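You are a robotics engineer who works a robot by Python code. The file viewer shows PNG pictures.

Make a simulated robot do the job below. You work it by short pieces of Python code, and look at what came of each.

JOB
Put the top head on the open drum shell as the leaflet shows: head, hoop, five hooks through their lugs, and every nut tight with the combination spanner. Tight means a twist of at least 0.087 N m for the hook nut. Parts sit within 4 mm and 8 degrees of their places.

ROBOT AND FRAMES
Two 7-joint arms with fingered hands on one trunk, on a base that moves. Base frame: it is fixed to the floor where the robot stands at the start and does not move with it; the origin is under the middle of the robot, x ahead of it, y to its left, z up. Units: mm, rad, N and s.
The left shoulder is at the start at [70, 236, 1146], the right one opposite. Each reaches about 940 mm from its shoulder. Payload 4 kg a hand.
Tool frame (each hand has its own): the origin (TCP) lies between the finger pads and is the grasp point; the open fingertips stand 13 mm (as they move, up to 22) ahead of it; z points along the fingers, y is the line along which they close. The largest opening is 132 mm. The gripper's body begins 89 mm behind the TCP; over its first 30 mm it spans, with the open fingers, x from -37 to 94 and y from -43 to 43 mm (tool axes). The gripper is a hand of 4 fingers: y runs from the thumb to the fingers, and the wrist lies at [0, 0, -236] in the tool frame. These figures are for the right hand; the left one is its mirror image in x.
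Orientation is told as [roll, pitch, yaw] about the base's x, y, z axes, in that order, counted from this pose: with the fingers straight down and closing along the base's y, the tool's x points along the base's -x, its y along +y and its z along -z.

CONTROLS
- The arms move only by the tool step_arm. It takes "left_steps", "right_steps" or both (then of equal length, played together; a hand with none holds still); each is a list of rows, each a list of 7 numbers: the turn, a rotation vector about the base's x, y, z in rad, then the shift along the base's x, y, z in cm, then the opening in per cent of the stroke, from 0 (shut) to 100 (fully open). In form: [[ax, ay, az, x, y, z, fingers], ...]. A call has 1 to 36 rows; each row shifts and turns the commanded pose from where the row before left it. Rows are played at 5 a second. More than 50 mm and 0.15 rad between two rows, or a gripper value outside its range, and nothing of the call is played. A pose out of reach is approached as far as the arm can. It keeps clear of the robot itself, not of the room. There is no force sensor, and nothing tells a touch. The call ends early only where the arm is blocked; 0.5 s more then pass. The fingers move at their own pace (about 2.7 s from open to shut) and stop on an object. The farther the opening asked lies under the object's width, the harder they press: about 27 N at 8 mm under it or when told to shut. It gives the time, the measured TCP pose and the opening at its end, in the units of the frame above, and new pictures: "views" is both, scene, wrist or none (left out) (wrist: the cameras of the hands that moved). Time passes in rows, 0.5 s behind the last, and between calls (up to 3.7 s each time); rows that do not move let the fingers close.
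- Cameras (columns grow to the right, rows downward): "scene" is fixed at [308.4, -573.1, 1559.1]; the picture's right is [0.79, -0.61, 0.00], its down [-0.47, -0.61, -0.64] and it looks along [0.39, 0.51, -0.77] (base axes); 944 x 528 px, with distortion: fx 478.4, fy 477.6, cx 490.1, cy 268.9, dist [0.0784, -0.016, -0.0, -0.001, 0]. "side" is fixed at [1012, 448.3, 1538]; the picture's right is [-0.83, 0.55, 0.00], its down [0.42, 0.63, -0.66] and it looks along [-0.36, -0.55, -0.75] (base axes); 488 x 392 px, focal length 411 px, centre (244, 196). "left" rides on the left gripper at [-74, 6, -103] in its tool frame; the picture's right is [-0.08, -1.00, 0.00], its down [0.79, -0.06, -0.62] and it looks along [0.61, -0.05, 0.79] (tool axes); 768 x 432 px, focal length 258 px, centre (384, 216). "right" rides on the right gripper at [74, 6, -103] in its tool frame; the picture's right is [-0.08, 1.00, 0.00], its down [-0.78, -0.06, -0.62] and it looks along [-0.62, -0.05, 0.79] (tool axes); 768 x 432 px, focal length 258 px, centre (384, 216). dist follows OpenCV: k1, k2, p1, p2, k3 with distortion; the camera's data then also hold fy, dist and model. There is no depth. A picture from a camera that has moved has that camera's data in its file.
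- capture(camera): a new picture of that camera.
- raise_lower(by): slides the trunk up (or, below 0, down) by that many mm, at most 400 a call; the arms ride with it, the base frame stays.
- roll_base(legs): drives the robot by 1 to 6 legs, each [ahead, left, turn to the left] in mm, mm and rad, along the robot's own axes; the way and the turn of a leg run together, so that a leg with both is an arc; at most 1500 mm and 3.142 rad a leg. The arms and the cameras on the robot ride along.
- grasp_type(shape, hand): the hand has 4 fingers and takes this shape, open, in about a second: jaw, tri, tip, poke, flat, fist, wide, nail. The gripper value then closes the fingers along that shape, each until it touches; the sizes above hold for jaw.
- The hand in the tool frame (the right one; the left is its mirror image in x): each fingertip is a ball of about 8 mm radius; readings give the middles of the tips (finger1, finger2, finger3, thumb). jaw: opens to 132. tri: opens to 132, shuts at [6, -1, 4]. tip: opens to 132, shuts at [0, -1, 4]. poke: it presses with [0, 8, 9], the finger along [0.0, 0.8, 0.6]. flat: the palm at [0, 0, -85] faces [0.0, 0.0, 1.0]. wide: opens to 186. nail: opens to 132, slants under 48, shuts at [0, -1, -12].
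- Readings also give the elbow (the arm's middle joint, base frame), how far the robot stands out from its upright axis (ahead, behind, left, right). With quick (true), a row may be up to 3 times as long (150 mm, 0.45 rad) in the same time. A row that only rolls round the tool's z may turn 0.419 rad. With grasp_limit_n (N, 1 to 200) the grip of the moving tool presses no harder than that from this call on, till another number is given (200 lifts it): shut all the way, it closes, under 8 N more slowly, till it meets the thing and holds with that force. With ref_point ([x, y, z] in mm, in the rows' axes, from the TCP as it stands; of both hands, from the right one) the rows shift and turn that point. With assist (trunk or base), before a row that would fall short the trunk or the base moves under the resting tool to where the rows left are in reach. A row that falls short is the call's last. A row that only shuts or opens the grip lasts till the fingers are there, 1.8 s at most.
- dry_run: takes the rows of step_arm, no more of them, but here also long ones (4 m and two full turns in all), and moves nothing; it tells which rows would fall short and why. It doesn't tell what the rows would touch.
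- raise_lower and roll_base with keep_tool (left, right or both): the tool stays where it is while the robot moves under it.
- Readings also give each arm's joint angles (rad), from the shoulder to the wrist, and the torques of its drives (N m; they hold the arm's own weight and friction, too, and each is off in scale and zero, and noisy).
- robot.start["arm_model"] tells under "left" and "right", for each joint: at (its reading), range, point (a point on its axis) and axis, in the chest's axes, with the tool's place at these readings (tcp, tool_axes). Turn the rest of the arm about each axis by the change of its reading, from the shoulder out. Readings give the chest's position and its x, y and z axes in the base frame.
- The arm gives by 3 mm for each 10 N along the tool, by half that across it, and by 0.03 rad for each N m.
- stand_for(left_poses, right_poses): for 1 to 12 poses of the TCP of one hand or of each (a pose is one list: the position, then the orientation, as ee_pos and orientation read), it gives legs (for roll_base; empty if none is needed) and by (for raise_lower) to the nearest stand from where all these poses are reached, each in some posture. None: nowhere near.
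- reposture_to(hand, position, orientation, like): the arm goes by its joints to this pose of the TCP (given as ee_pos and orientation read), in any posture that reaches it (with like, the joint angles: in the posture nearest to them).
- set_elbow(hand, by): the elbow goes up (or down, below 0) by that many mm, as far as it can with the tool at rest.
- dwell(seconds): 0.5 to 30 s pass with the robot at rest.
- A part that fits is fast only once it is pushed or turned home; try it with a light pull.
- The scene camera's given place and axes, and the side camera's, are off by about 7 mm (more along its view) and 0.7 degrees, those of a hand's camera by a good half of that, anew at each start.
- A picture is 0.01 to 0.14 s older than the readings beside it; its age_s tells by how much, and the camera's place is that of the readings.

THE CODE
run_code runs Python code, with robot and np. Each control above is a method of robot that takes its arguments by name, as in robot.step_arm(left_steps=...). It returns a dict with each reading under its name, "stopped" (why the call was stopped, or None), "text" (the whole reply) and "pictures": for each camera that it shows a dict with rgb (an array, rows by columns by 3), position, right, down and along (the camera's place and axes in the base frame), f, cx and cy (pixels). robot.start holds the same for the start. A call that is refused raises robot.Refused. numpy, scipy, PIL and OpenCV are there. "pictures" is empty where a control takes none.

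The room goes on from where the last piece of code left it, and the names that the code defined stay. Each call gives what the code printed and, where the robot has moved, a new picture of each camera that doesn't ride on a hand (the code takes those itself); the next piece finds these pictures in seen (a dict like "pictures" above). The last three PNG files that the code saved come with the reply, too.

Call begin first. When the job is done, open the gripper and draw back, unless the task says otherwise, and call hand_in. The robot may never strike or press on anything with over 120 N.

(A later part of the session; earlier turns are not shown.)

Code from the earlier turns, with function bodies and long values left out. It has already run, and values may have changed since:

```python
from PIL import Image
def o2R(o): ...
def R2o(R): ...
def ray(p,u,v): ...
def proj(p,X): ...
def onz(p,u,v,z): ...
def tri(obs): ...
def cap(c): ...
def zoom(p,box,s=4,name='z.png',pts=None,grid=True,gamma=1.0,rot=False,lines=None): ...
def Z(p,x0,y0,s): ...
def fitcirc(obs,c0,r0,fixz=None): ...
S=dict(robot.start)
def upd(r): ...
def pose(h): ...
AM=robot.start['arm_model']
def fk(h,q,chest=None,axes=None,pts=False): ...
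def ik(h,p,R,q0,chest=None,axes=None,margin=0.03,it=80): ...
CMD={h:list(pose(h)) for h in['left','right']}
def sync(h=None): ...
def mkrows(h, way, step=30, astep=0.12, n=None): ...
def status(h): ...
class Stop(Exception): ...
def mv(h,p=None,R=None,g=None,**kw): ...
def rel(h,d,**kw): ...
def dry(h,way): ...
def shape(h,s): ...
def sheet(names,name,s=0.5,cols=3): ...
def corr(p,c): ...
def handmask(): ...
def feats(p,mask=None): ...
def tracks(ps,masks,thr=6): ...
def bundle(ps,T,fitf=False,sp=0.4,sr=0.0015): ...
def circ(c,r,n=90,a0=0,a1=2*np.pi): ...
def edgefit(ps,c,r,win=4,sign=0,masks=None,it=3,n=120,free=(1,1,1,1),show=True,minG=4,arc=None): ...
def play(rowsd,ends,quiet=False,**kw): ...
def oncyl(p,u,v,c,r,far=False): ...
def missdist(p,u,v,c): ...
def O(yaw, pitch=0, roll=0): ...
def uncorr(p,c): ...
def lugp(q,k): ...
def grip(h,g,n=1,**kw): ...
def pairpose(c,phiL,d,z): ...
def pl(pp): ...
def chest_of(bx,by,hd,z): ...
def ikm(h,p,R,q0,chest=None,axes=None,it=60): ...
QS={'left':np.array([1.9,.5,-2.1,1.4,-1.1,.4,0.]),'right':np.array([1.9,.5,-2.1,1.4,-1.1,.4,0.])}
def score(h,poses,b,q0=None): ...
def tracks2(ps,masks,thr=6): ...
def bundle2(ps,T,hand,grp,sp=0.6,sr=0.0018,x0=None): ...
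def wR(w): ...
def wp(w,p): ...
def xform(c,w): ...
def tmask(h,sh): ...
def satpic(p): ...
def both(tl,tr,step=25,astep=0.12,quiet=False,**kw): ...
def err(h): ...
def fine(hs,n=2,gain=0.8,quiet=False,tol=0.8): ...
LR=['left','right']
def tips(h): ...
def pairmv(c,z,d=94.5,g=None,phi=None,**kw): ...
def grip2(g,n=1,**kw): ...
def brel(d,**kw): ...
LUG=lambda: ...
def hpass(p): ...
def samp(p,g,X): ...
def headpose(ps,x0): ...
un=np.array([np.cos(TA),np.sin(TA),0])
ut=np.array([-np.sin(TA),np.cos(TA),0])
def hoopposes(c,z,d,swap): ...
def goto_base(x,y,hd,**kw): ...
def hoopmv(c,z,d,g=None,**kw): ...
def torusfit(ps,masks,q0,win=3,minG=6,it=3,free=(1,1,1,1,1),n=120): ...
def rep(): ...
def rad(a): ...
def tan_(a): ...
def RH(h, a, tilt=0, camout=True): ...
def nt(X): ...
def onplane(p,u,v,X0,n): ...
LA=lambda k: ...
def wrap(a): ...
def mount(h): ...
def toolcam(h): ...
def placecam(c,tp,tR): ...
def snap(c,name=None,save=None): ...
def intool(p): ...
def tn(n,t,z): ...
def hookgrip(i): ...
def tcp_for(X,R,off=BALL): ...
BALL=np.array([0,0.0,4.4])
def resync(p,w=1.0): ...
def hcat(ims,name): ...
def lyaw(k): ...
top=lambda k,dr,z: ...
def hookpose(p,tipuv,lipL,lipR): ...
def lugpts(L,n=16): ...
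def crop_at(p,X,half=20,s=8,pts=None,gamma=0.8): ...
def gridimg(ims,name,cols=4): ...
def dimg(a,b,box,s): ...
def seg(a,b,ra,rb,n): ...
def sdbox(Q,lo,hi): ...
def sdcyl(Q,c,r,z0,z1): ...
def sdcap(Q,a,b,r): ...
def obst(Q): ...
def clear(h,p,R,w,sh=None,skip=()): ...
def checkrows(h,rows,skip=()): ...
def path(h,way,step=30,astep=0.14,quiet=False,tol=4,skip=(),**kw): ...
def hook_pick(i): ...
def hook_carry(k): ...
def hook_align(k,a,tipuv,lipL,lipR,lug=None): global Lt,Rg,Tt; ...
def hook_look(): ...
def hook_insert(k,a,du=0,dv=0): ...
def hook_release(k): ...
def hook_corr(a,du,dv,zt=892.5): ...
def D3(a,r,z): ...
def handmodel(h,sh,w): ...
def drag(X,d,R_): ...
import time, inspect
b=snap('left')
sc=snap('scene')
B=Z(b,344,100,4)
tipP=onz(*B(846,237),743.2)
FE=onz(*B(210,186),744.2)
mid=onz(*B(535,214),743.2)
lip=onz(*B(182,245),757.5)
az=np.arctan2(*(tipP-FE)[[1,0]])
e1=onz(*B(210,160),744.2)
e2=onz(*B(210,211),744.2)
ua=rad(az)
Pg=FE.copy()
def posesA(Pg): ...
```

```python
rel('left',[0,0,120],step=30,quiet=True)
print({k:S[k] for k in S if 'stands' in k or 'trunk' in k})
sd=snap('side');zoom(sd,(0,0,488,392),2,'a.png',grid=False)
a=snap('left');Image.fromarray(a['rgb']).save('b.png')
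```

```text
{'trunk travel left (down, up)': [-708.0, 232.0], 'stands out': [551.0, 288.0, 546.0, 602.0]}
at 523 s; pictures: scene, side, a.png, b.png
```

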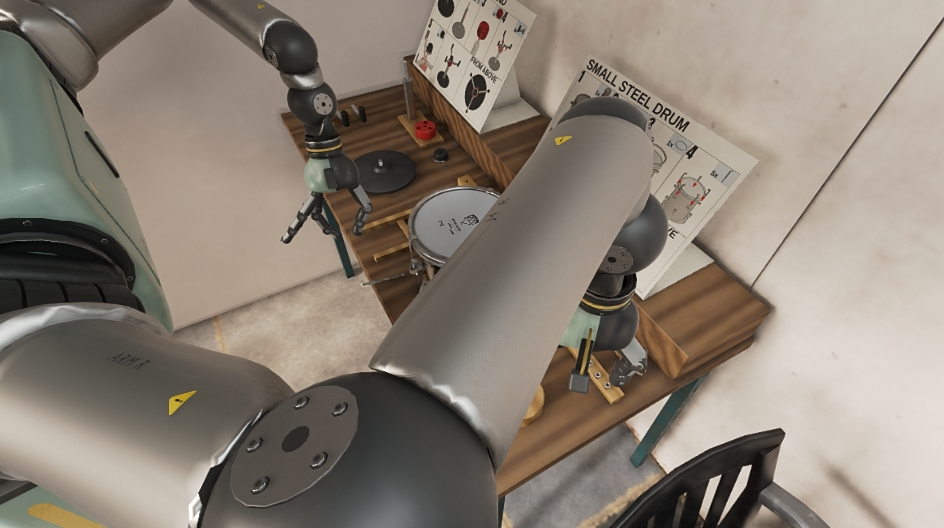

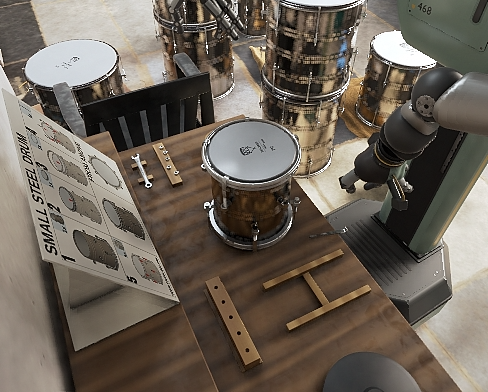

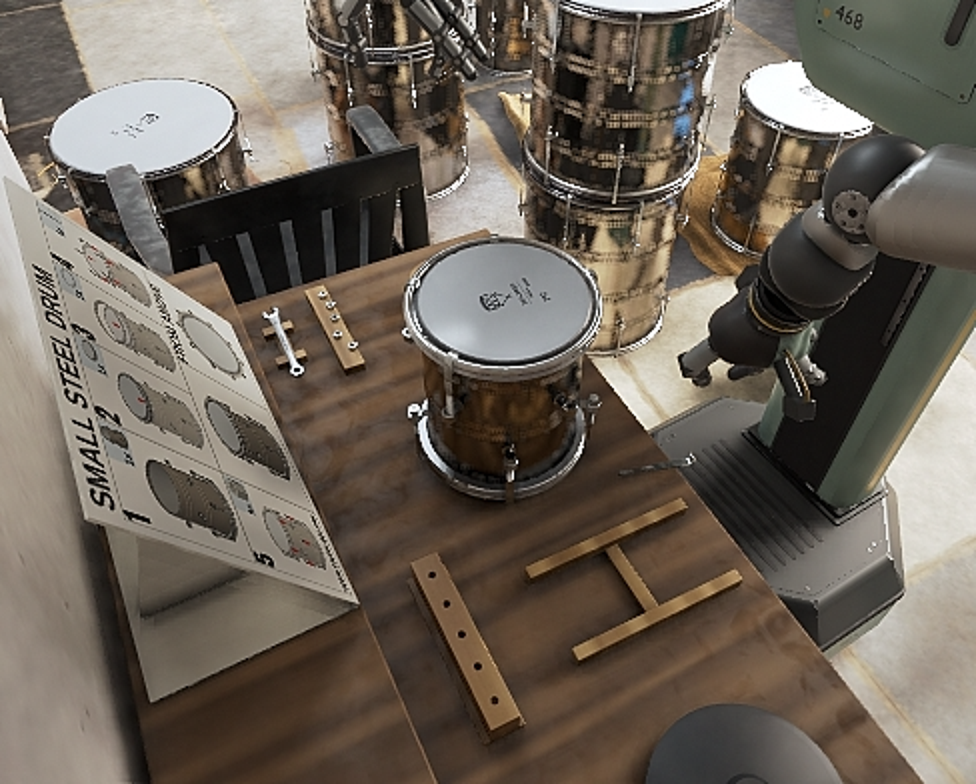

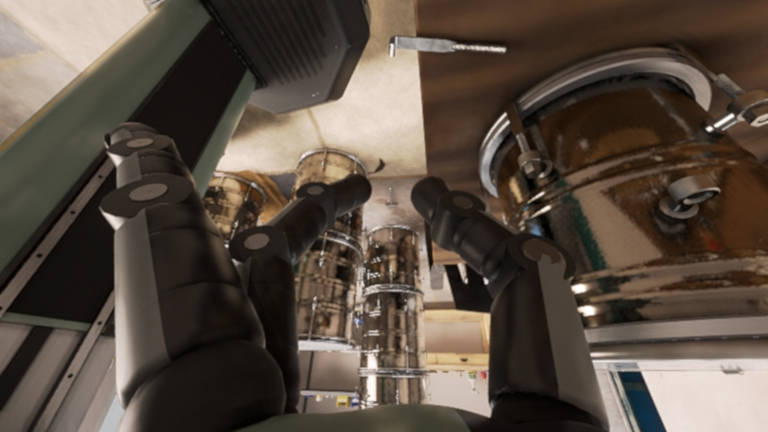

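```python
print(onz(sd,300,176,0),onz(sd,330,160,0),onz(sd,380,138,0))
print(score('left',posesA(Pg),(-70,13,-0.044,1110)))
goto_base(-70,13,-0.044)
r=upd(robot.raise_lower(by=-110));sync();print(r['stopped'],S['chest position'],status('left'),status('right'))
R1=RH('left',az+np.pi,0.95)
p1=tcp_for(Pg-45*ua+[0,0,22],R1)
print(dry('left',[(p1,R1,14)]))
```

```text
[ -49.295 -623.997    0.   ] [-258.8   -628.466    0.   ] [-614.795 -607.804    0.   ]
[(np.float64(0.47), 5), (np.float64(0.34), 4), (np.float64(0.36), 5), (np.float64(0.33), 4), (np.float64(0.4), 4), (np.float64(0.37), 5), (np.float64(0.3), 5)]
base None [-72.9, 12.8, -0.05] [[322.3, 102.5, 901.6], [399.5, -421.9, 1040.4]]
None [-68.0, 11.1, 1119.0] left p=[322.6 101.6 792.9] o=[0.    0.349 1.177] w=16.0 err=[0. 0. 0.] aerr=[0. 0. 0.] q=[ 1.7   0.84 -1.84  2.22 -1.08  0.15 -0.53] right p=[ 399.  -421.   930.8] o=[-0.001  0.001  0.692] w=78.9 err=[0. 0. 0.] aerr=[0. 0. 0.] q=[ 2.43  1.01 -2.36  1.8  -1.46  0.4  -0.1 ]
every row is in reach
left fingertips at the last pose, as now bent (base frame): [[392.0, 37.0, 751.0], [447.0, 100.0, 762.0], [412.0, 23.0, 791.0], [461.0, 135.0, 763.0]]
at 527 s; pictures: scene, side
```

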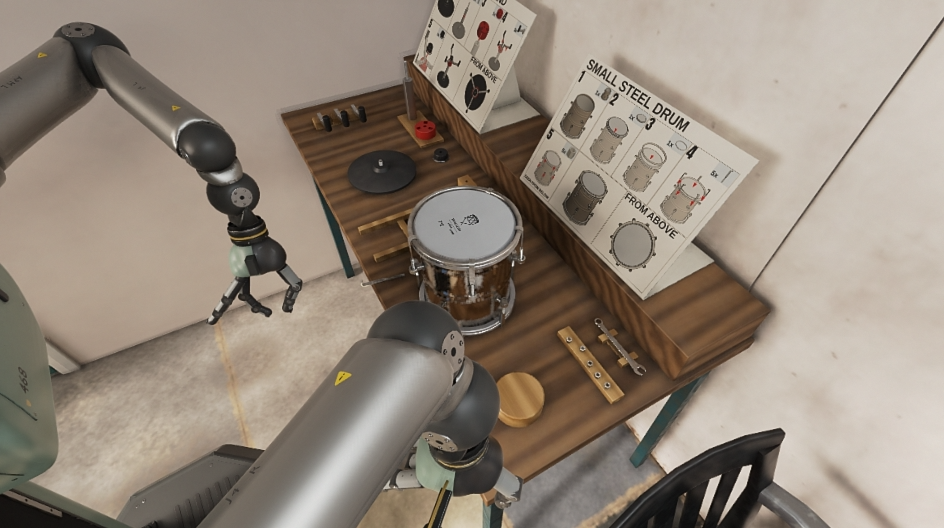

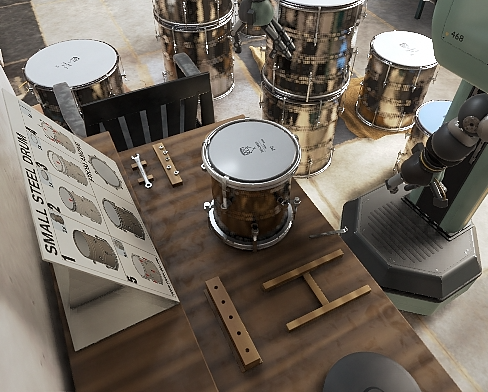

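```python
print(onz(sd,432,120,300),onz(sd,432,120,450))
path('left',[(p1-40*ua+[0,0,20],R1,14),(p1,R1,14)],step=25)
robot.dwell(seconds=0.5)
c1=snap('left');resync(c1)
u,v=proj(c1,Pg)[0]
zoom(c1,(u-40,v-30,u+40,v+70),8,'a.png',gamma=0.8,pts=[Pg,tipP,lip])
Image.fromarray(c1['rgb']).save('b.png');print(u,v)
```

```text
[-599.855 -357.609  300.   ] [-404.557 -259.962  450.   ]
left p=[449.7 118.7 769.7] o=[-0.003  0.95   2.724] w=16.0 err=[-0.4  0.6  2.1] aerr=[ 0.002 -0.001  0.001] q=[ 1.15  1.07 -1.87  2.33  0.13 -0.94 -0.2 ]
388.99756416154463 159.11686639860773
at 531 s; pictures: scene, side, a.png, b.png
```

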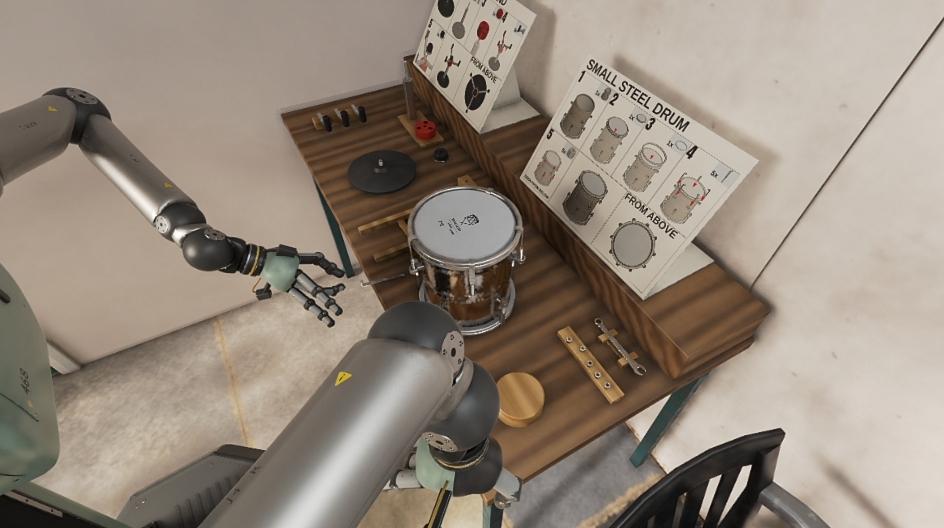

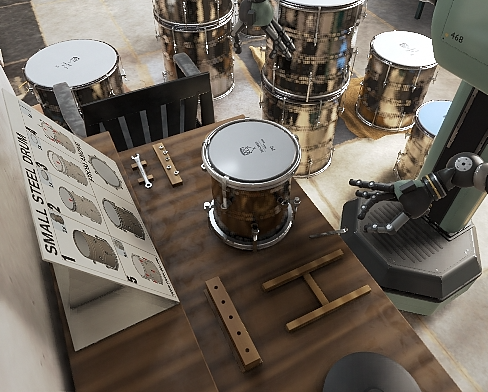

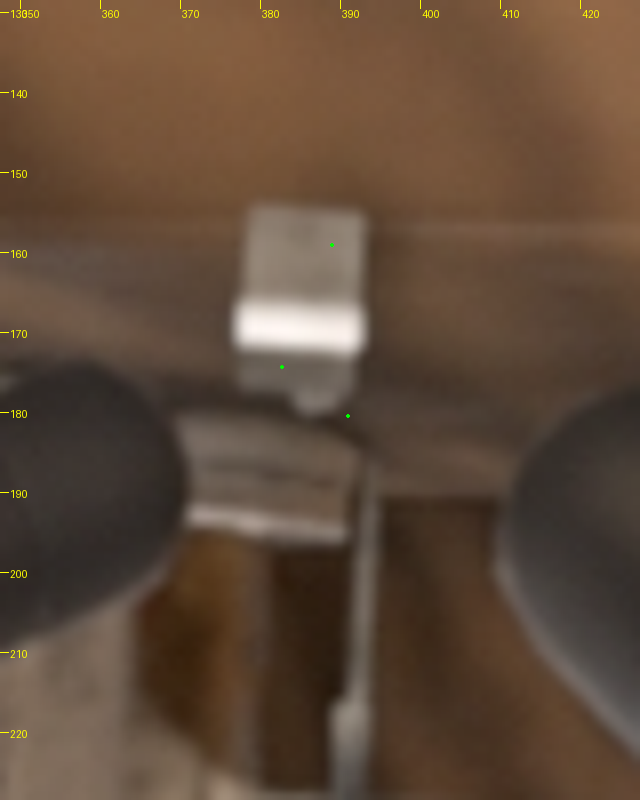

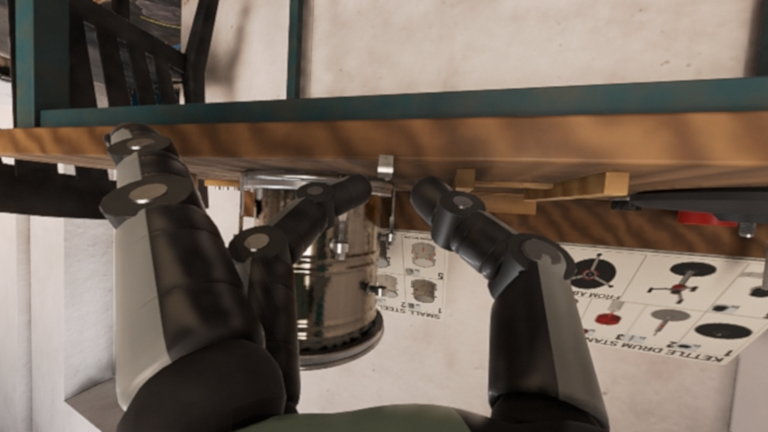

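```python
C=Z(c1,348,129,8)
print('cam',c1['position'])
for U,V in[(500,226),(100,217)]:print('edge',nt(onplane(*C(U,V),tn(492.3,0,0),un)))
Pl=Pg-2*ua
for nm,U,V in[('bl',248,206),('br',367,211),('lipL',236,390),('lipR',357,392),('stemtop',315,415)]:
    X=onplane(*C(U,V),Pl if nm!='stemtop' else tipP,ua);print(nm,X,(X-Pg)@tan_(az))
print(tri([C(307,208),B(205,183)]))
print(S['left_fingertips'])
Tw=tips('left');print(Tw)
```

```text
cam [333.662 159.59  772.259]
edge [492.3   178.958 738.473]
edge [492.3   141.548 738.17 ]
bl [490.041  93.581 740.839] -7.138814509058607
br [493.975 102.477 740.615] 2.588280760501709
lipL [489.975  93.432 755.773] -7.300782744627295
lipR [493.987 102.504 755.337] 2.6179715747657695
stemtop [582.243  65.551 749.051] 4.51474067144241
(array([493.404,  97.2  , 740.603]), [array([-0.3,  0.3]), array([-0. , -0.5])])
[[-23.3, 98.0, -8.2], [-0.3, 17.6, 5.7], [23.2, 102.3, -11.9], [-0.2, -19.3, 3.5]]
[[391.678  37.204 755.346]
 [446.687 100.801 766.11 ]
 [411.913  23.51  795.315]
 [459.984 135.263 767.535]]
at 531 s; pictures: none, as the robot has not moved
```

```python
of=onz(*B(168,215),752);print('outer',of,(of-Pg)@ua, (onz(*B(167,250),756)-Pg)@ua,(onz(*B(180,168),743)-Pg)@ua)
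so=(of-Pg)@ua
Pp=Pg+ua*(so+4.5)-1.6*tan_(az);Pp[2]=744.0;print(Pp,nt(Pp))
RP=RH('left',az+np.pi,1.57)
Gp=tcp_for(Pp,RP)
print(clear('left',Gp,RP,16),clear('left',Gp,RP,5))
path('left',[(Gp-50*ua+[0,0,10],RP,14),(Gp-20*ua,RP,14)],step=15,astep=0.1)
robot.dwell(seconds=0.5)
c2=snap('left');resync(c2)
corners=[Pp+ua*(-4.5+s_)+tan_(az)*t_+[0,0,-2] for s_ in(0,15) for t_ in(-4.5,4.5)]
zoom(c2,(349,110,429,220),8,'a.png',gamma=0.8,pts=[Pp,*corners,c2['tp']+c2['tR']@BALL])
Image.fromarray(c2['rgb']).save('b.png')
```

```text
outer [489.986 103.092 752.   ] -5.897132424001239 -5.7122603367541736 -4.403572427485795
[492.832  98.402 744.   ] [474.279 166.211 744.   ]
(2.4, 'thumbtip', 'table') (3.8, 'thumbtip', 'table')
left p=[471. 107. 740.] o=[-1.088  1.566  1.637] w=16.0 err=[ 0.7 -0.4 -4. ] aerr=[ 0.004 -0.    -0.   ] q=[ 0.62  0.81 -1.84  1.86  1.18 -0.23 -0.87]
at 534 s; pictures: scene, side, a.png, b.png
```

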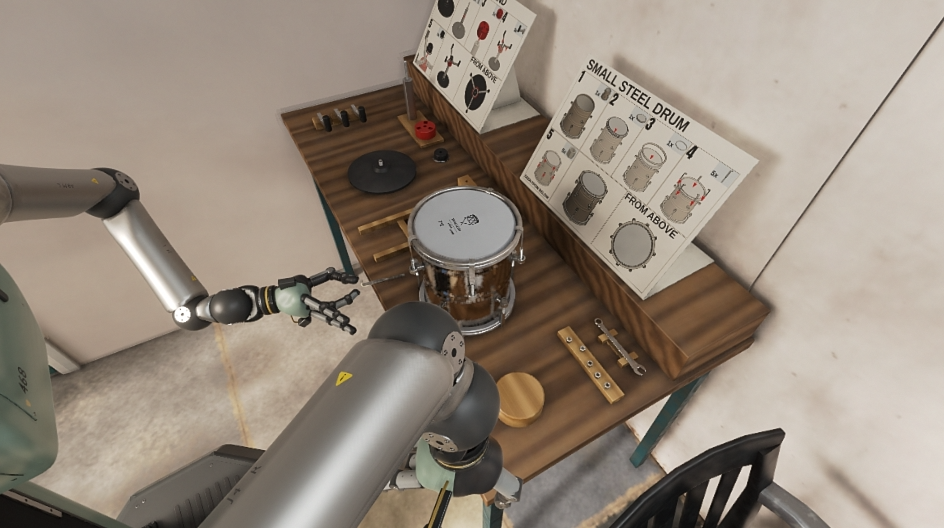

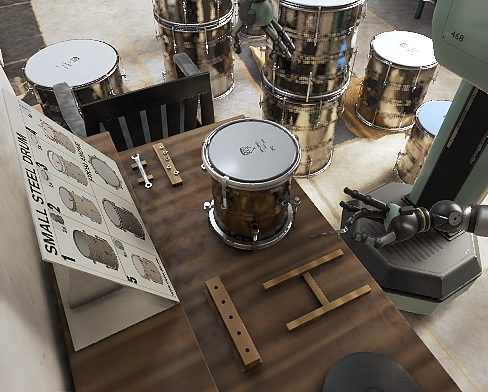

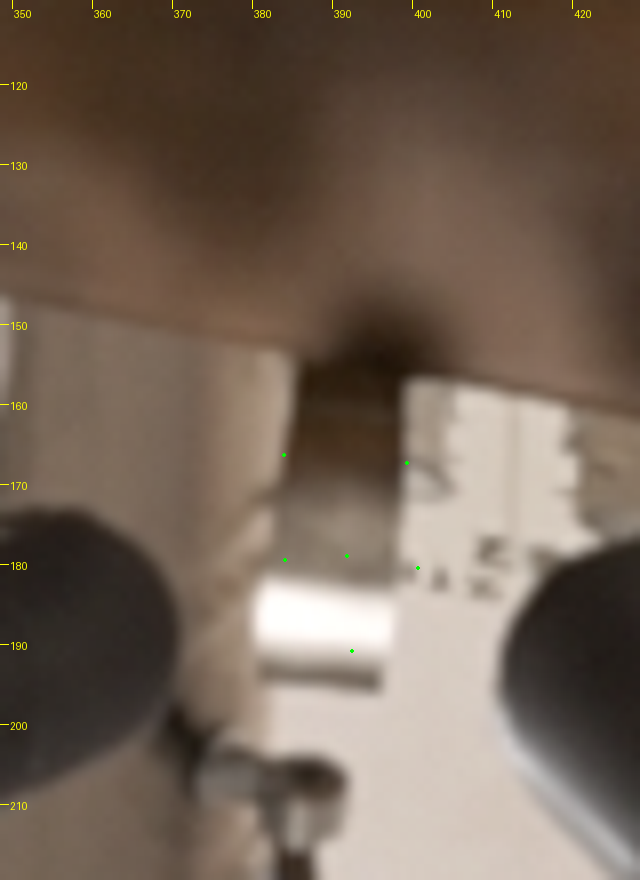

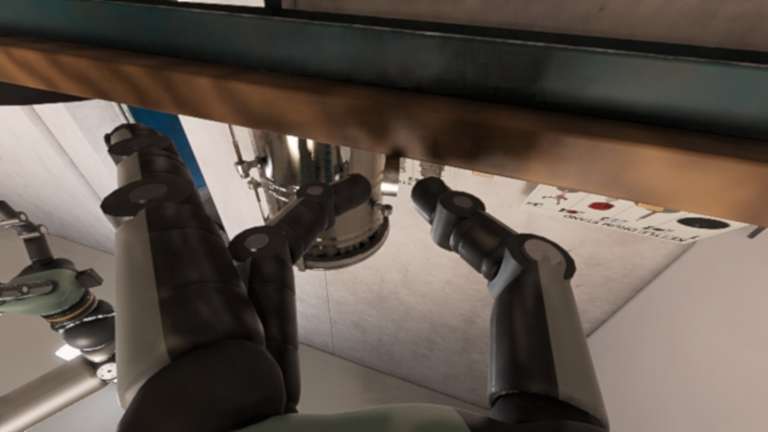

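```python
C2=Z(c2,349,110,8)
print(c2['tp'],c2['position'],CMD['left'][0])
for U,V in[(10,298),(290,353),(405,376),(635,415)]:
    print('edge',nt(onplane(*C2(U,V),tn(492.3,0,0),un)),nt(onz(*C2(U,V),740.2)))
for nm,o1,o2 in[('bl',(248,206),(278,485)),('br',(367,211),(402,495)),('hl',(234,300),(255,580)),('hr',(366,305),(395,592)),('lipL',(236,390),(259,683)),('lipR',(357,392),(382,692))]:
    X,e=tri([C(*o1),C2(*o2)]);print(nm,X,round((X-Pp)@ua,1),round((X-Pp)@tan_(az),1),e)
# table edge by two views
def edgeplane(Cf,a_,b_):
    o,d1=ray(*Cf(*a_));o,d2=ray(*Cf(*b_));n=np.cross(d1,d2);return o,n/np.linalg.norm(n)
E1=edgeplane(C,(100,217),(500,226));E2=edgeplane(C2,(10,298),(635,415));E3=edgeplane(B,(318,10),(332,290))
for Ea,Eb in[(E1,E2),(E1,E3),(E2,E3)]:
    X=np.linalg.solve(np.array([Ea[1],Eb[1],ut]),[Ea[1]@Ea[0],Eb[1]@Eb[0],168]);print(nt(X))
```

```text
[471.338 107.256 739.776] [374.229 140.019 671.572] [471.338 107.256 739.776]
edge [492.3   134.112 738.102] [496.756 132.322 740.2  ]
edge [492.3   156.644 738.347] [496.22  155.695 740.2  ]
edge [492.3   165.6   738.477] [495.938 164.949 740.2  ]
edge [492.3   182.92  738.187] [496.569 182.68  740.2  ]
bl [493.101  92.506 740.233] 2.6 -5.3 [array([0.3, 0. ]), array([-0.4, -0. ])]
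br [496.353 101.176 740.137] 2.1 4.0 [array([-0.6, -0. ]), array([0.8, 0. ])]
hl [492.844  91.603 748.021] 2.8 -6.2 [array([0., 0.]), array([-0., -0.])]
hr [496.393 101.523 747.88 ] 2.0 4.3 [array([-0.7, -0. ]), array([0.8, 0.1])]
lipL [491.431  92.948 755.622] 0.9 -5.6 [array([0.2, 0. ]), array([-0.2, -0. ])]
lipR [494.545 101.932 755.28 ] 0.1 3.9 [array([-0.5, -0. ]), array([0.6, 0. ])]
[492.642 168.    738.322]
[492.224 168.    738.398]
[492.231 168.    738.129]
at 534 s; pictures: none, as the robot has not moved
```

```python
Pp3=Pp+1.2*ua-0.65*tan_(az);Pp3[2]=742.2
Gp=tcp_for(Pp3,RP);skt=[('thumb','table')]
mv('left',Gp-9*ua,RP,step=6,skip=skt);robot.dwell(seconds=0.5)
c3=snap('left');resync(c3,0.7)
mv('left',Gp,RP,step=5,skip=skt);robot.dwell(seconds=0.5)
c3=snap('left');print(c3['tp']-Gp)
bs=Pp+2.3*ua-0.65*tan_(az);bs[2]=740.2
zoom(c3,(349,130,429,230),8,'a.png',gamma=0.8,pts=[Pp3,bs+4.5*tan_(az),bs-4.5*tan_(az),c3['tp']+c3['tR']@BALL,tn(492.3,150,738.3),tn(492.3,180,738.3)])
```

```text
left p=[480.8 100.7 743.6] o=[ 1.817  1.57  -1.736] w=16.0 err=[-0.4 -1.1  1.4] aerr=[-0.001 -0.001  0.005] q=[ 0.63  0.79 -1.83  1.85  1.17 -0.25 -0.87]
clr (11.8, 'fintip', 'table', 1)
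left p=[487.9  98.1 742.7] o=[ 1.868  1.569 -1.687] w=16.0 err=[-1.6 -0.1  0.5] aerr=[-0.002 -0.001  0.003] q=[ 0.64  0.78 -1.82  1.83  1.16 -0.25 -0.85]
[-0.653  0.139 -0.164]
at 536 s; pictures: scene, side, a.png
```

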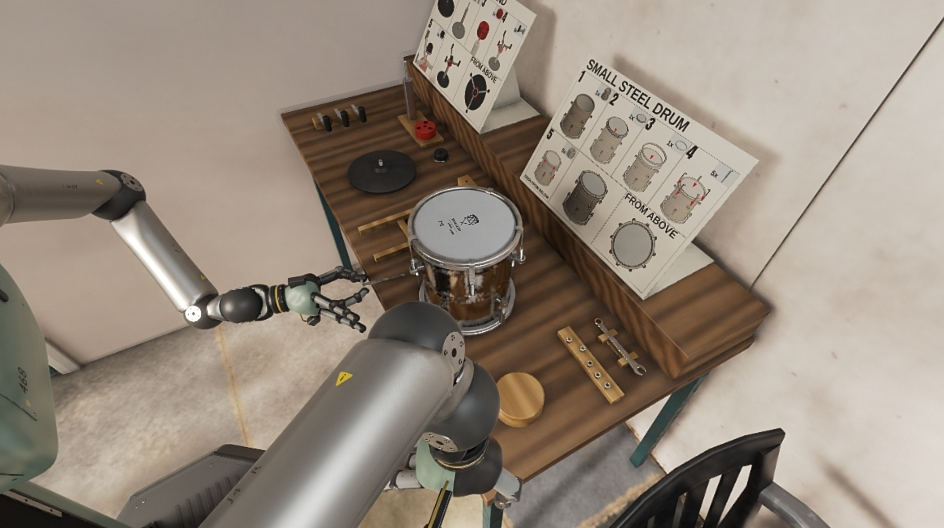

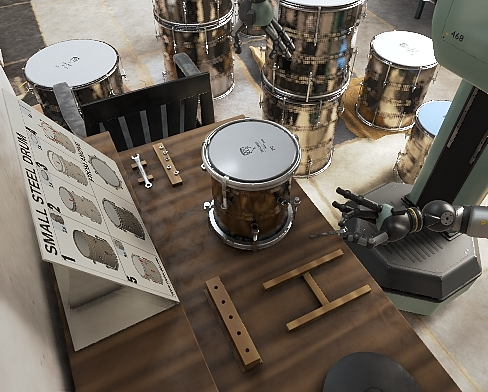

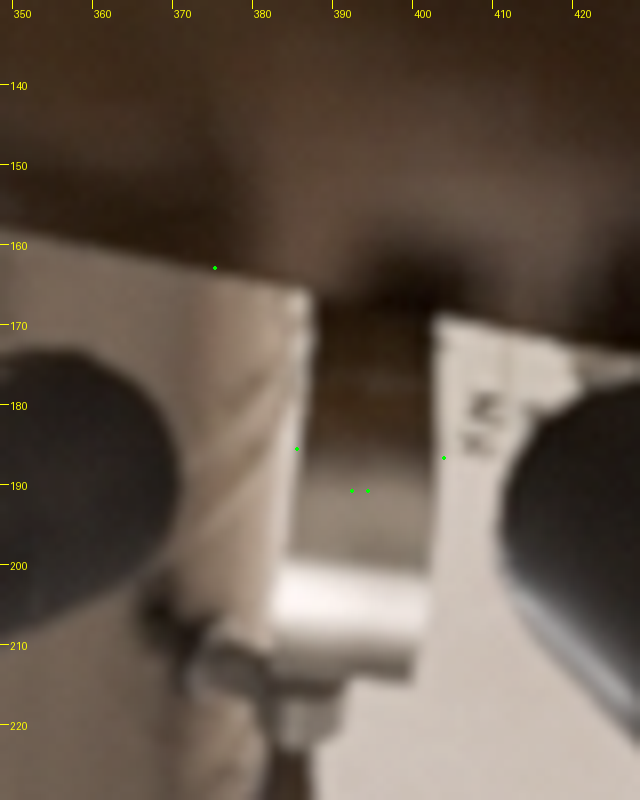

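```python
rel('left',1.2*tan_(az)+0.4*ua,skip=skt,quiet=True)
grip('left',0,4,grasp_limit_n=6);print(status('left'),S['left_fingertips'])
c4=snap('left')
zoom(c4,(349,130,429,230),8,'a.png',gamma=0.8,pts=[Pp3,bs+4.5*tan_(az),bs-4.5*tan_(az),c4['tp']+c4['tR']@BALL,tn(492.3,150,738.3),tn(492.3,180,738.3)])
Image.fromarray(c4['rgb']).save('b.png')
```

```text
left p=[488.9  98.2 743. ] o=[ 1.676  1.569 -1.878] w=0.1 err=[-1.4 -0.9  0.8] aerr=[-0.002 -0.     0.004] q=[ 0.64  0.78 -1.81  1.83  1.15 -0.25 -0.85] [[-22.7, 87.3, -0.7], [-0.2, 6.1, 3.8], [23.1, 91.6, -3.2], [-0.4, -7.8, 3.7]]
at 539 s; pictures: scene, side, a.png, b.png
```

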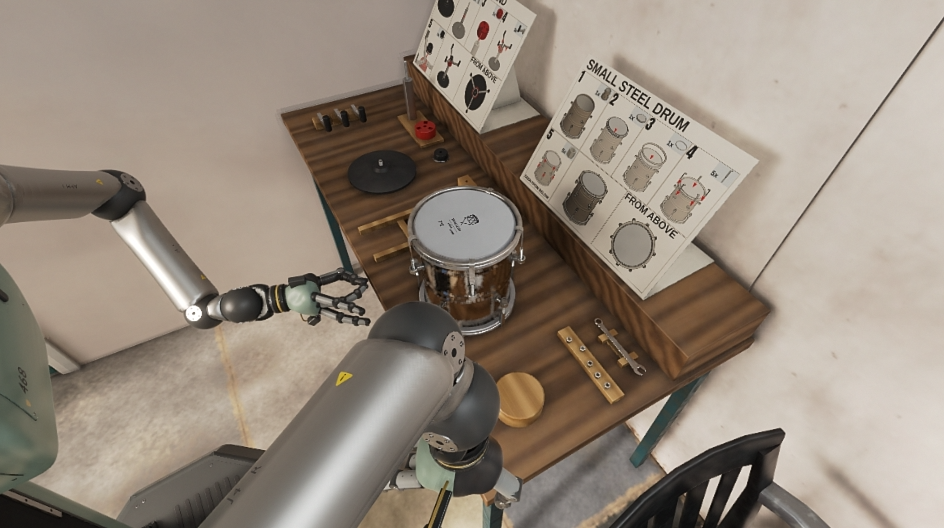

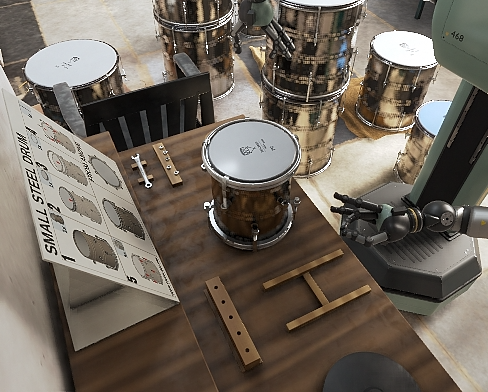

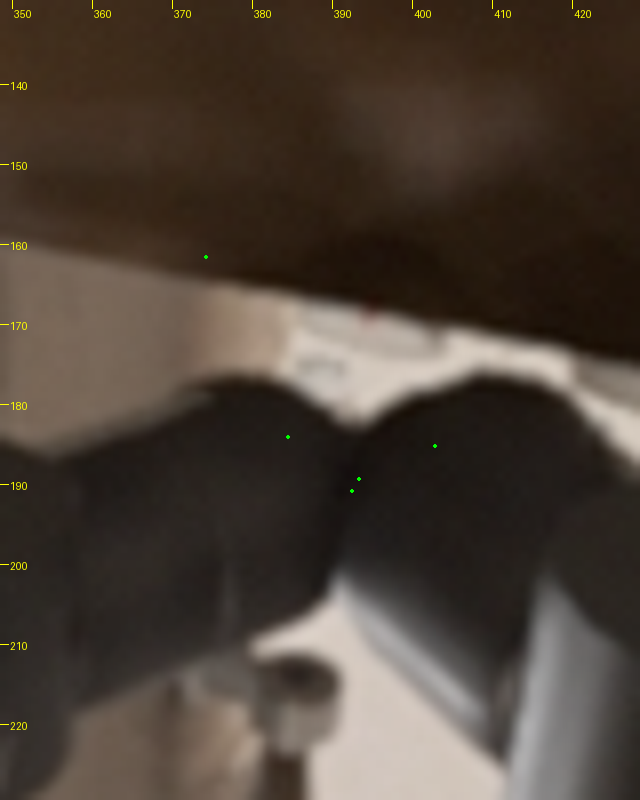

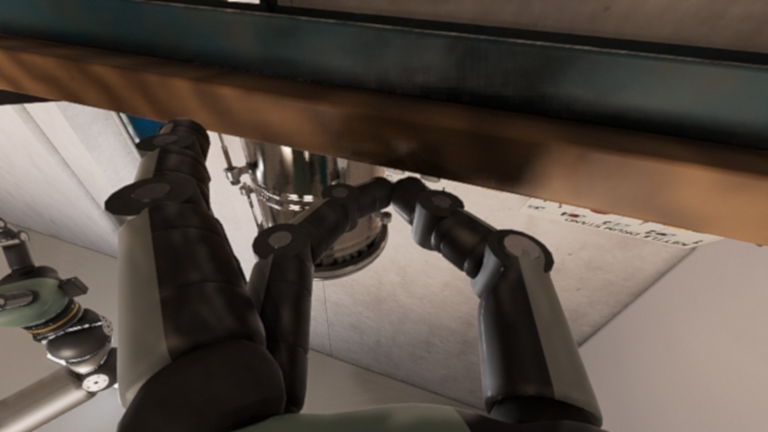

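```python
sd2=snap('side');sc2=snap('scene')
zoom(sd2,(190,130,450,330),4,'a.png',grid=False,gamma=0.7)
zoom(sc2,(290,170,550,370),4,'b.png',grid=False,gamma=0.7)
```

```text
at 540 s; pictures: a.png, b.png
```

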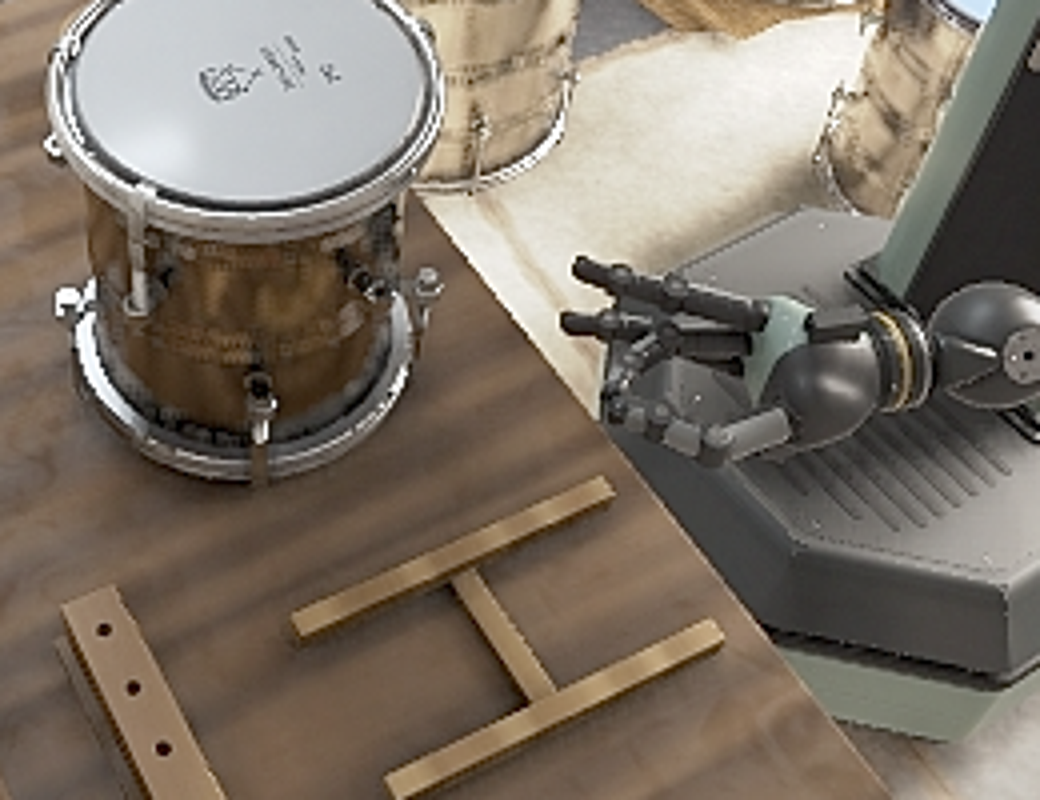

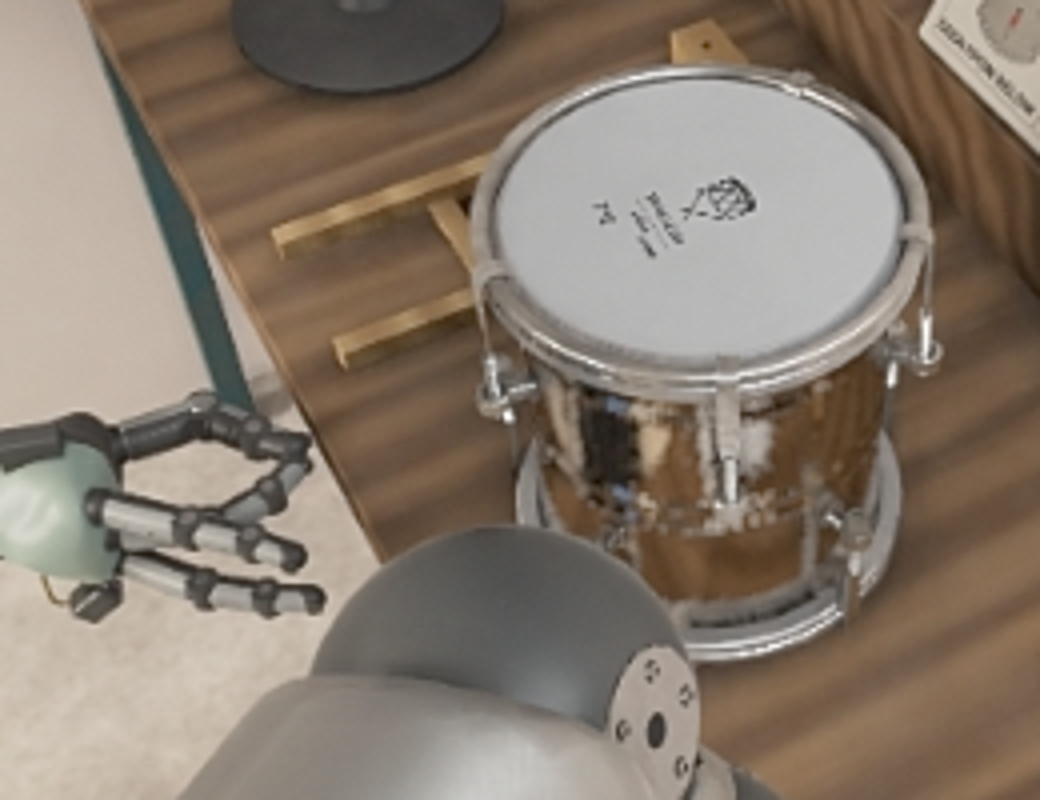

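```python
a=snap('right');Image.fromarray(a['rgb']).save('c.png')
grip('left',14,2)
rel('left',-60*ua,quiet=True,skip=skt,step=20)
path('left',[(np.array([430,110,830.]),RH('left',az+np.pi,0.8),14),(np.array([440,100,850.]),RH('left',az+np.pi,0.2),14)],step=25)
a=snap('left');zoom(a,(0,0,768,432),1.5,'a.png',grid=False,gamma=0.7)
sd2=snap('side');zoom(sd2,(0,0,488,392),2.4,'b.png',grid=False,gamma=0.7)
```

```text
left p=[440.1 101.2 850.7] o=[0.004 0.2   2.729] w=18.7 err=[0.1 1.2 0.7] aerr=[-0.004  0.002  0.003] q=[ 1.87  0.59 -1.81  2.03 -1.3   0.02  1.07]
at 545 s; pictures: scene, side, c.png, a.png, b.png
```

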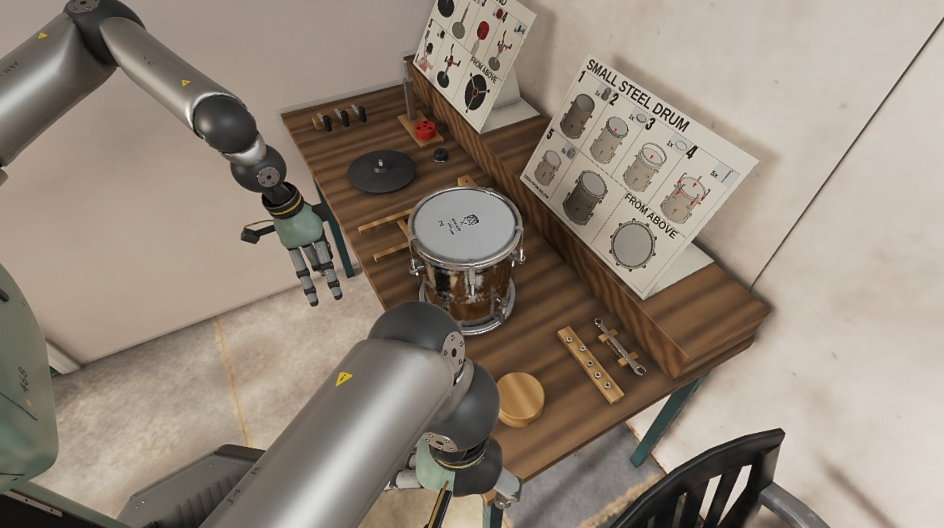

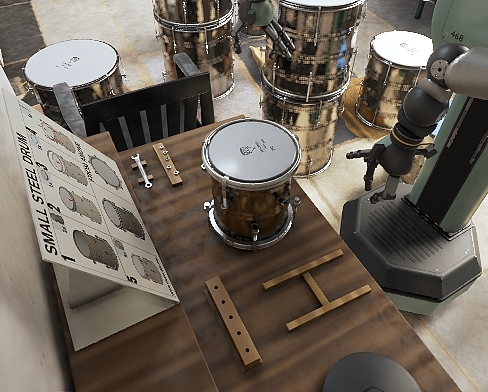

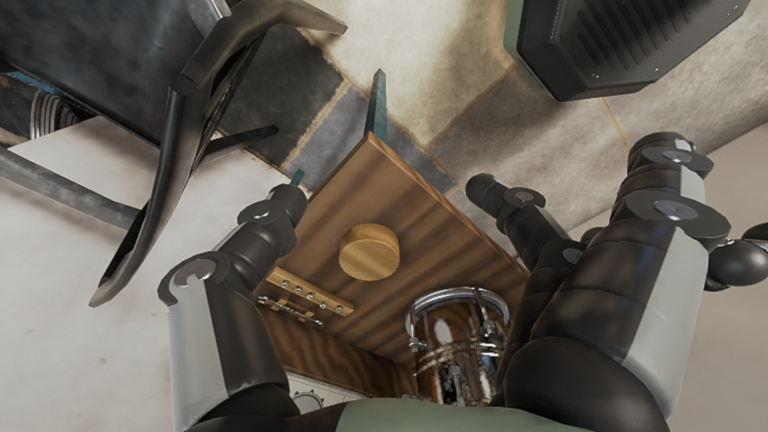

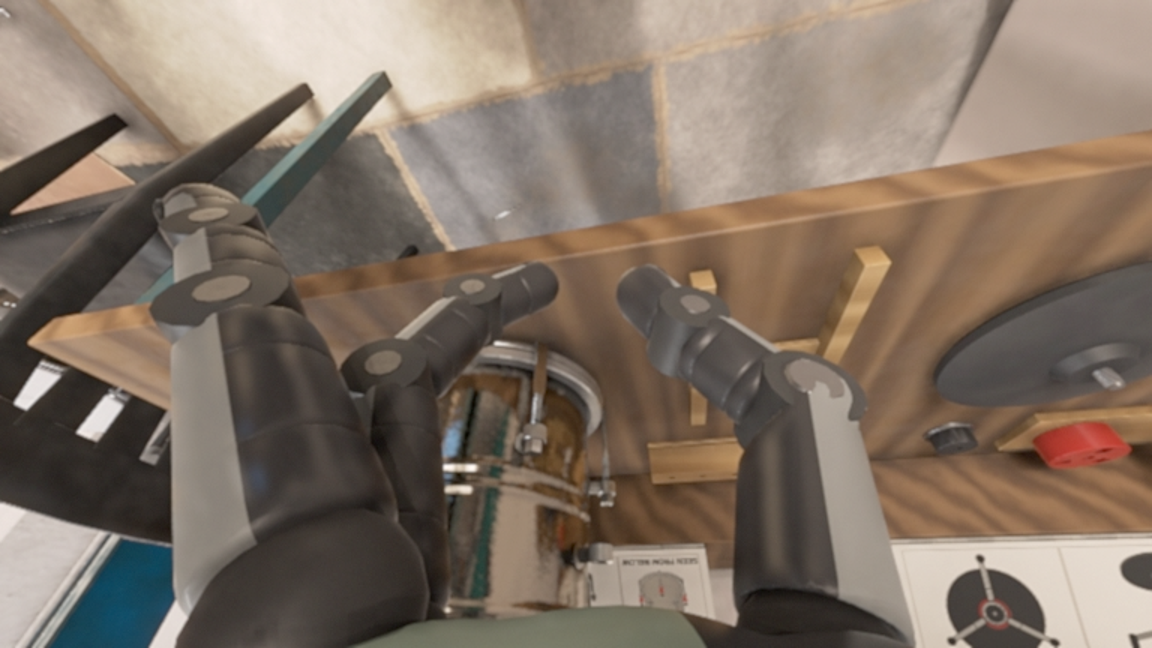

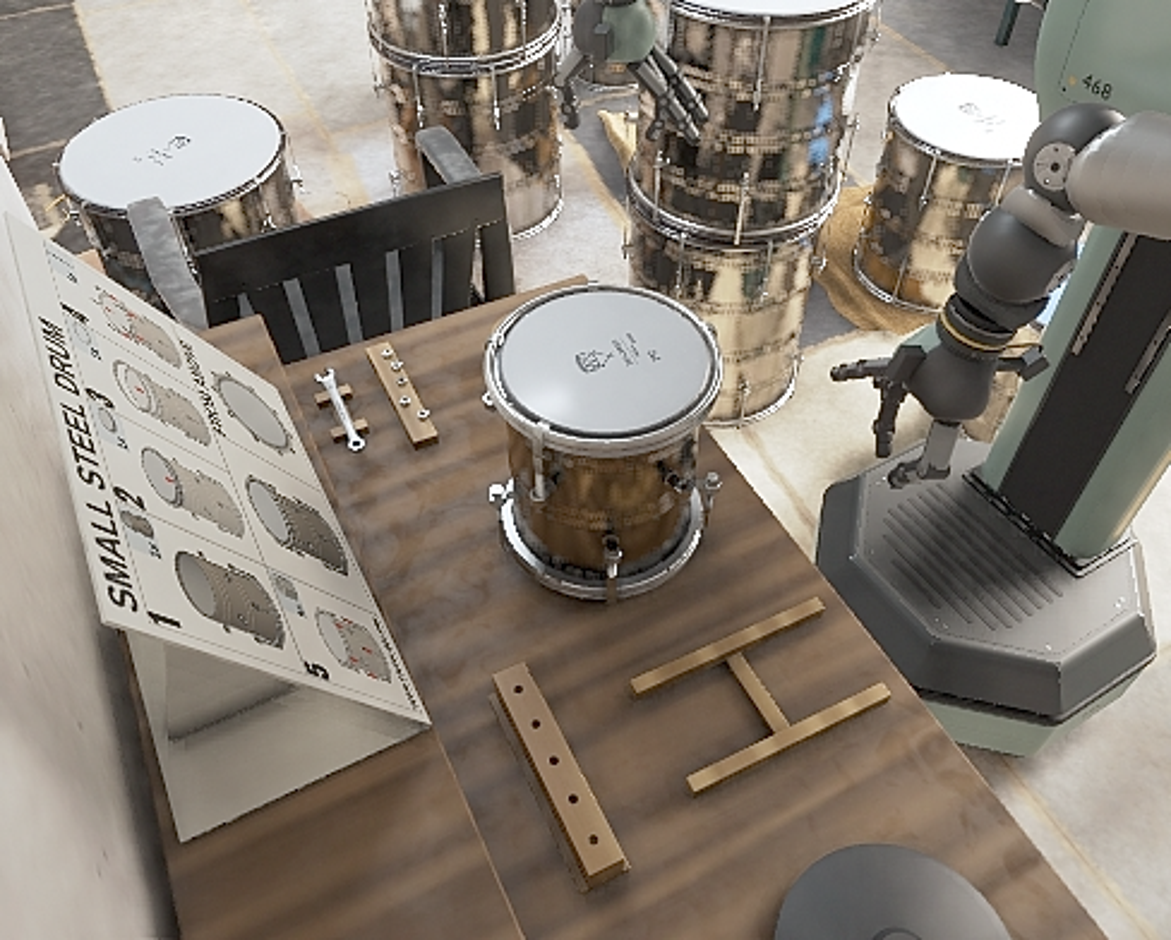

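```python
zoom(a,(300,110,380,170),12,'a.png',gamma=0.8)
print(onz(a,335,142.5,3),nt(onz(a,335,142.5,3)))
print(S['trunk travel left (down, up)'],S['chest position'])
```

```text
[ 877.169 -289.174    3.   ] [ 908.939 -163.942    3.   ]
[-598.0, 342.0] [-67.5, 10.2, 1119.4]
at 545 s; pictures: a.png
```

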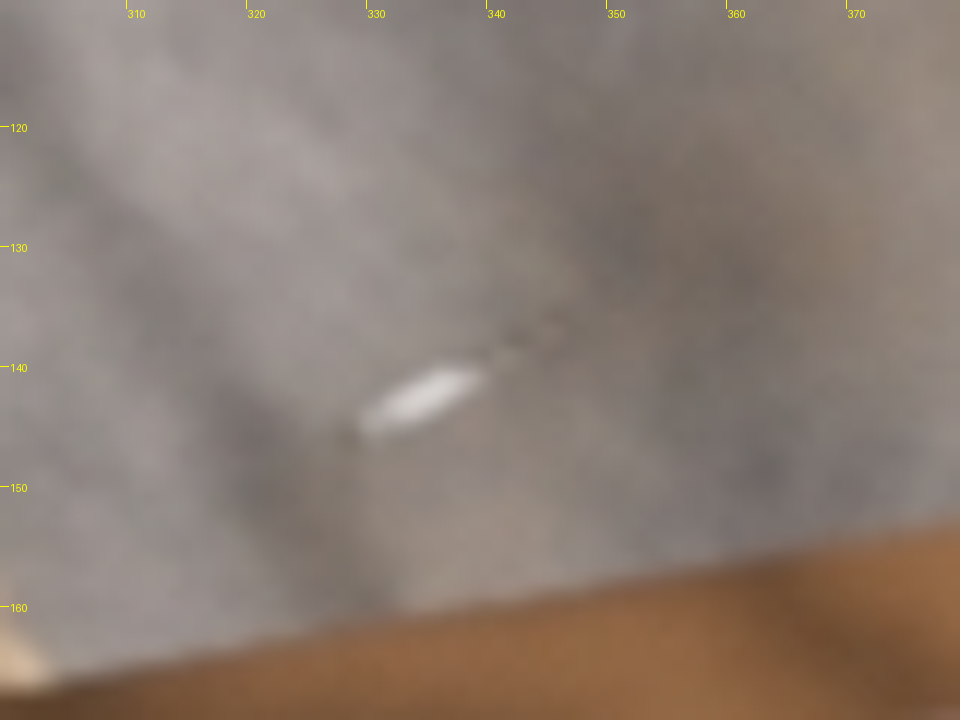

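```python
Zs=Z(sd2,0,0,2.4)
for nm,U,V,z in[('st1 a',715,428,10),('st1 b',760,415,10),('st1 c',795,385,10),('st1 mid L',628,185,400),('st1 mid f',735,238,400),('st1 mid R',845,170,400),('small a',855,280,10),('small b',900,310,10),('st2 a',520,237,10),('st2 b',562,205,10)]:
    print(nm,onz(*Zs(U,V),z))
print('legs',nt(onz(sc2,637,466,0)),nt(onz(sc2,349,277,0)),nt(onz(a,384/1.5,78/1.5,0)))
print('chair legs',onz(a,306/1.5,88/1.5,0),onz(a,122/1.5,120/1.5,0),onz(a,412/1.5,247/1.5,0))
for h in LR:
    t,Rt,P,AX=fk(h,S[h+'_joint angles'],None,None,True);print(h,np.round(P),S[h+'_elbow'] if h+'_elbow' in S else '',AM[h]['range'])
print([k for k in S])
print(QS)
```

```text
st1 a [ -23.144 -614.115   10.   ]
st1 b [-128.663 -590.891   10.   ]
st1 c [-254.309 -619.736   10.   ]
st1 mid L [ -39.829 -983.233  400.   ]
st1 mid f [-107.372 -720.067  400.   ]
st1 mid R [-450.319 -778.487  400.   ]
small a [-628.314 -820.715   10.   ]
small b [-637.582 -676.497   10.   ]
st2 a [  -28.127 -1432.009    10.   ]
st2 b [ -196.896 -1493.508    10.   ]
legs [1034.347 -310.48     0.   ] [497.71  864.754   0.   ] [ 538.409 -300.955    0.   ]
chair legs [ 449.944 -550.018    0.   ] [  357.556 -1020.218     0.   ] [ 894.313 -609.804    0.   ]
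left [[   7.  170. 1120.]
 [  10.  243. 1120.]
 [  95.  297. 1145.]
 [ 311.  397. 1203.]
 [ 378.  127. 1161.]
 [ 394.  120. 1084.]
 [ 404.  116. 1030.]] [311.2, 399.7, 1200.6] [[-1.15192, 2.96706], [-0.40143, 2.56563], [-2.56563, 2.56563], [0.03491, 2.51327], [-1.46608, 1.46608], [-2.00713, 2.00713], [-3.00197, 3.00197]]
right [[  -9. -154. 1120.]
 [ -13. -228. 1120.]
 [  19. -318. 1161.]
 [ 124. -517. 1258.]
 [ 378. -396. 1242.]
 [ 395. -422. 1169.]
 [ 395. -422. 1114.]] [126.3, -514.8, 1259.6] [[-1.15192, 2.96706], [-0.40143, 2.56563], [-2.56563, 2.56563], [0.03491, 2.51327], [-1.46608, 1.46608], [-2.00713, 2.00713], [-3.00197, 3.00197]]
['stopped', 'text', 'time_s', 'left_ee_pos', 'left_orientation', 'left_grip_width', 'left_shape', 'left_fingertips', 'left_joint angles', 'left_joint torques', 'left_elbow', 'right_ee_pos', 'right_orientation', 'right_grip_width', 'right_shape', 'right_fingertips', 'right_joint angles', 'right_joint torques', 'right_elbow', 'trunk travel left (down, up)', 'robot x, y, heading', 'stands out', 'chest position', 'chest axes', 'pictures', 'arm_model', "right joints allow a turn about the tool's z of", 'right hand out of reach, approached as far as the arm can', "left joints allow a turn about the tool's z of", 'left hand out of reach, approached as far as the arm can']
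{'left': array([ 1.9,  0.5, -2.1,  1.4, -1.1,  0.4,  0. ]), 'right': array([ 1.9,  0.5, -2.1,  1.4, -1.1,  0.4,  0. ])}
at 545 s; pictures: none, as the robot has not moved
```

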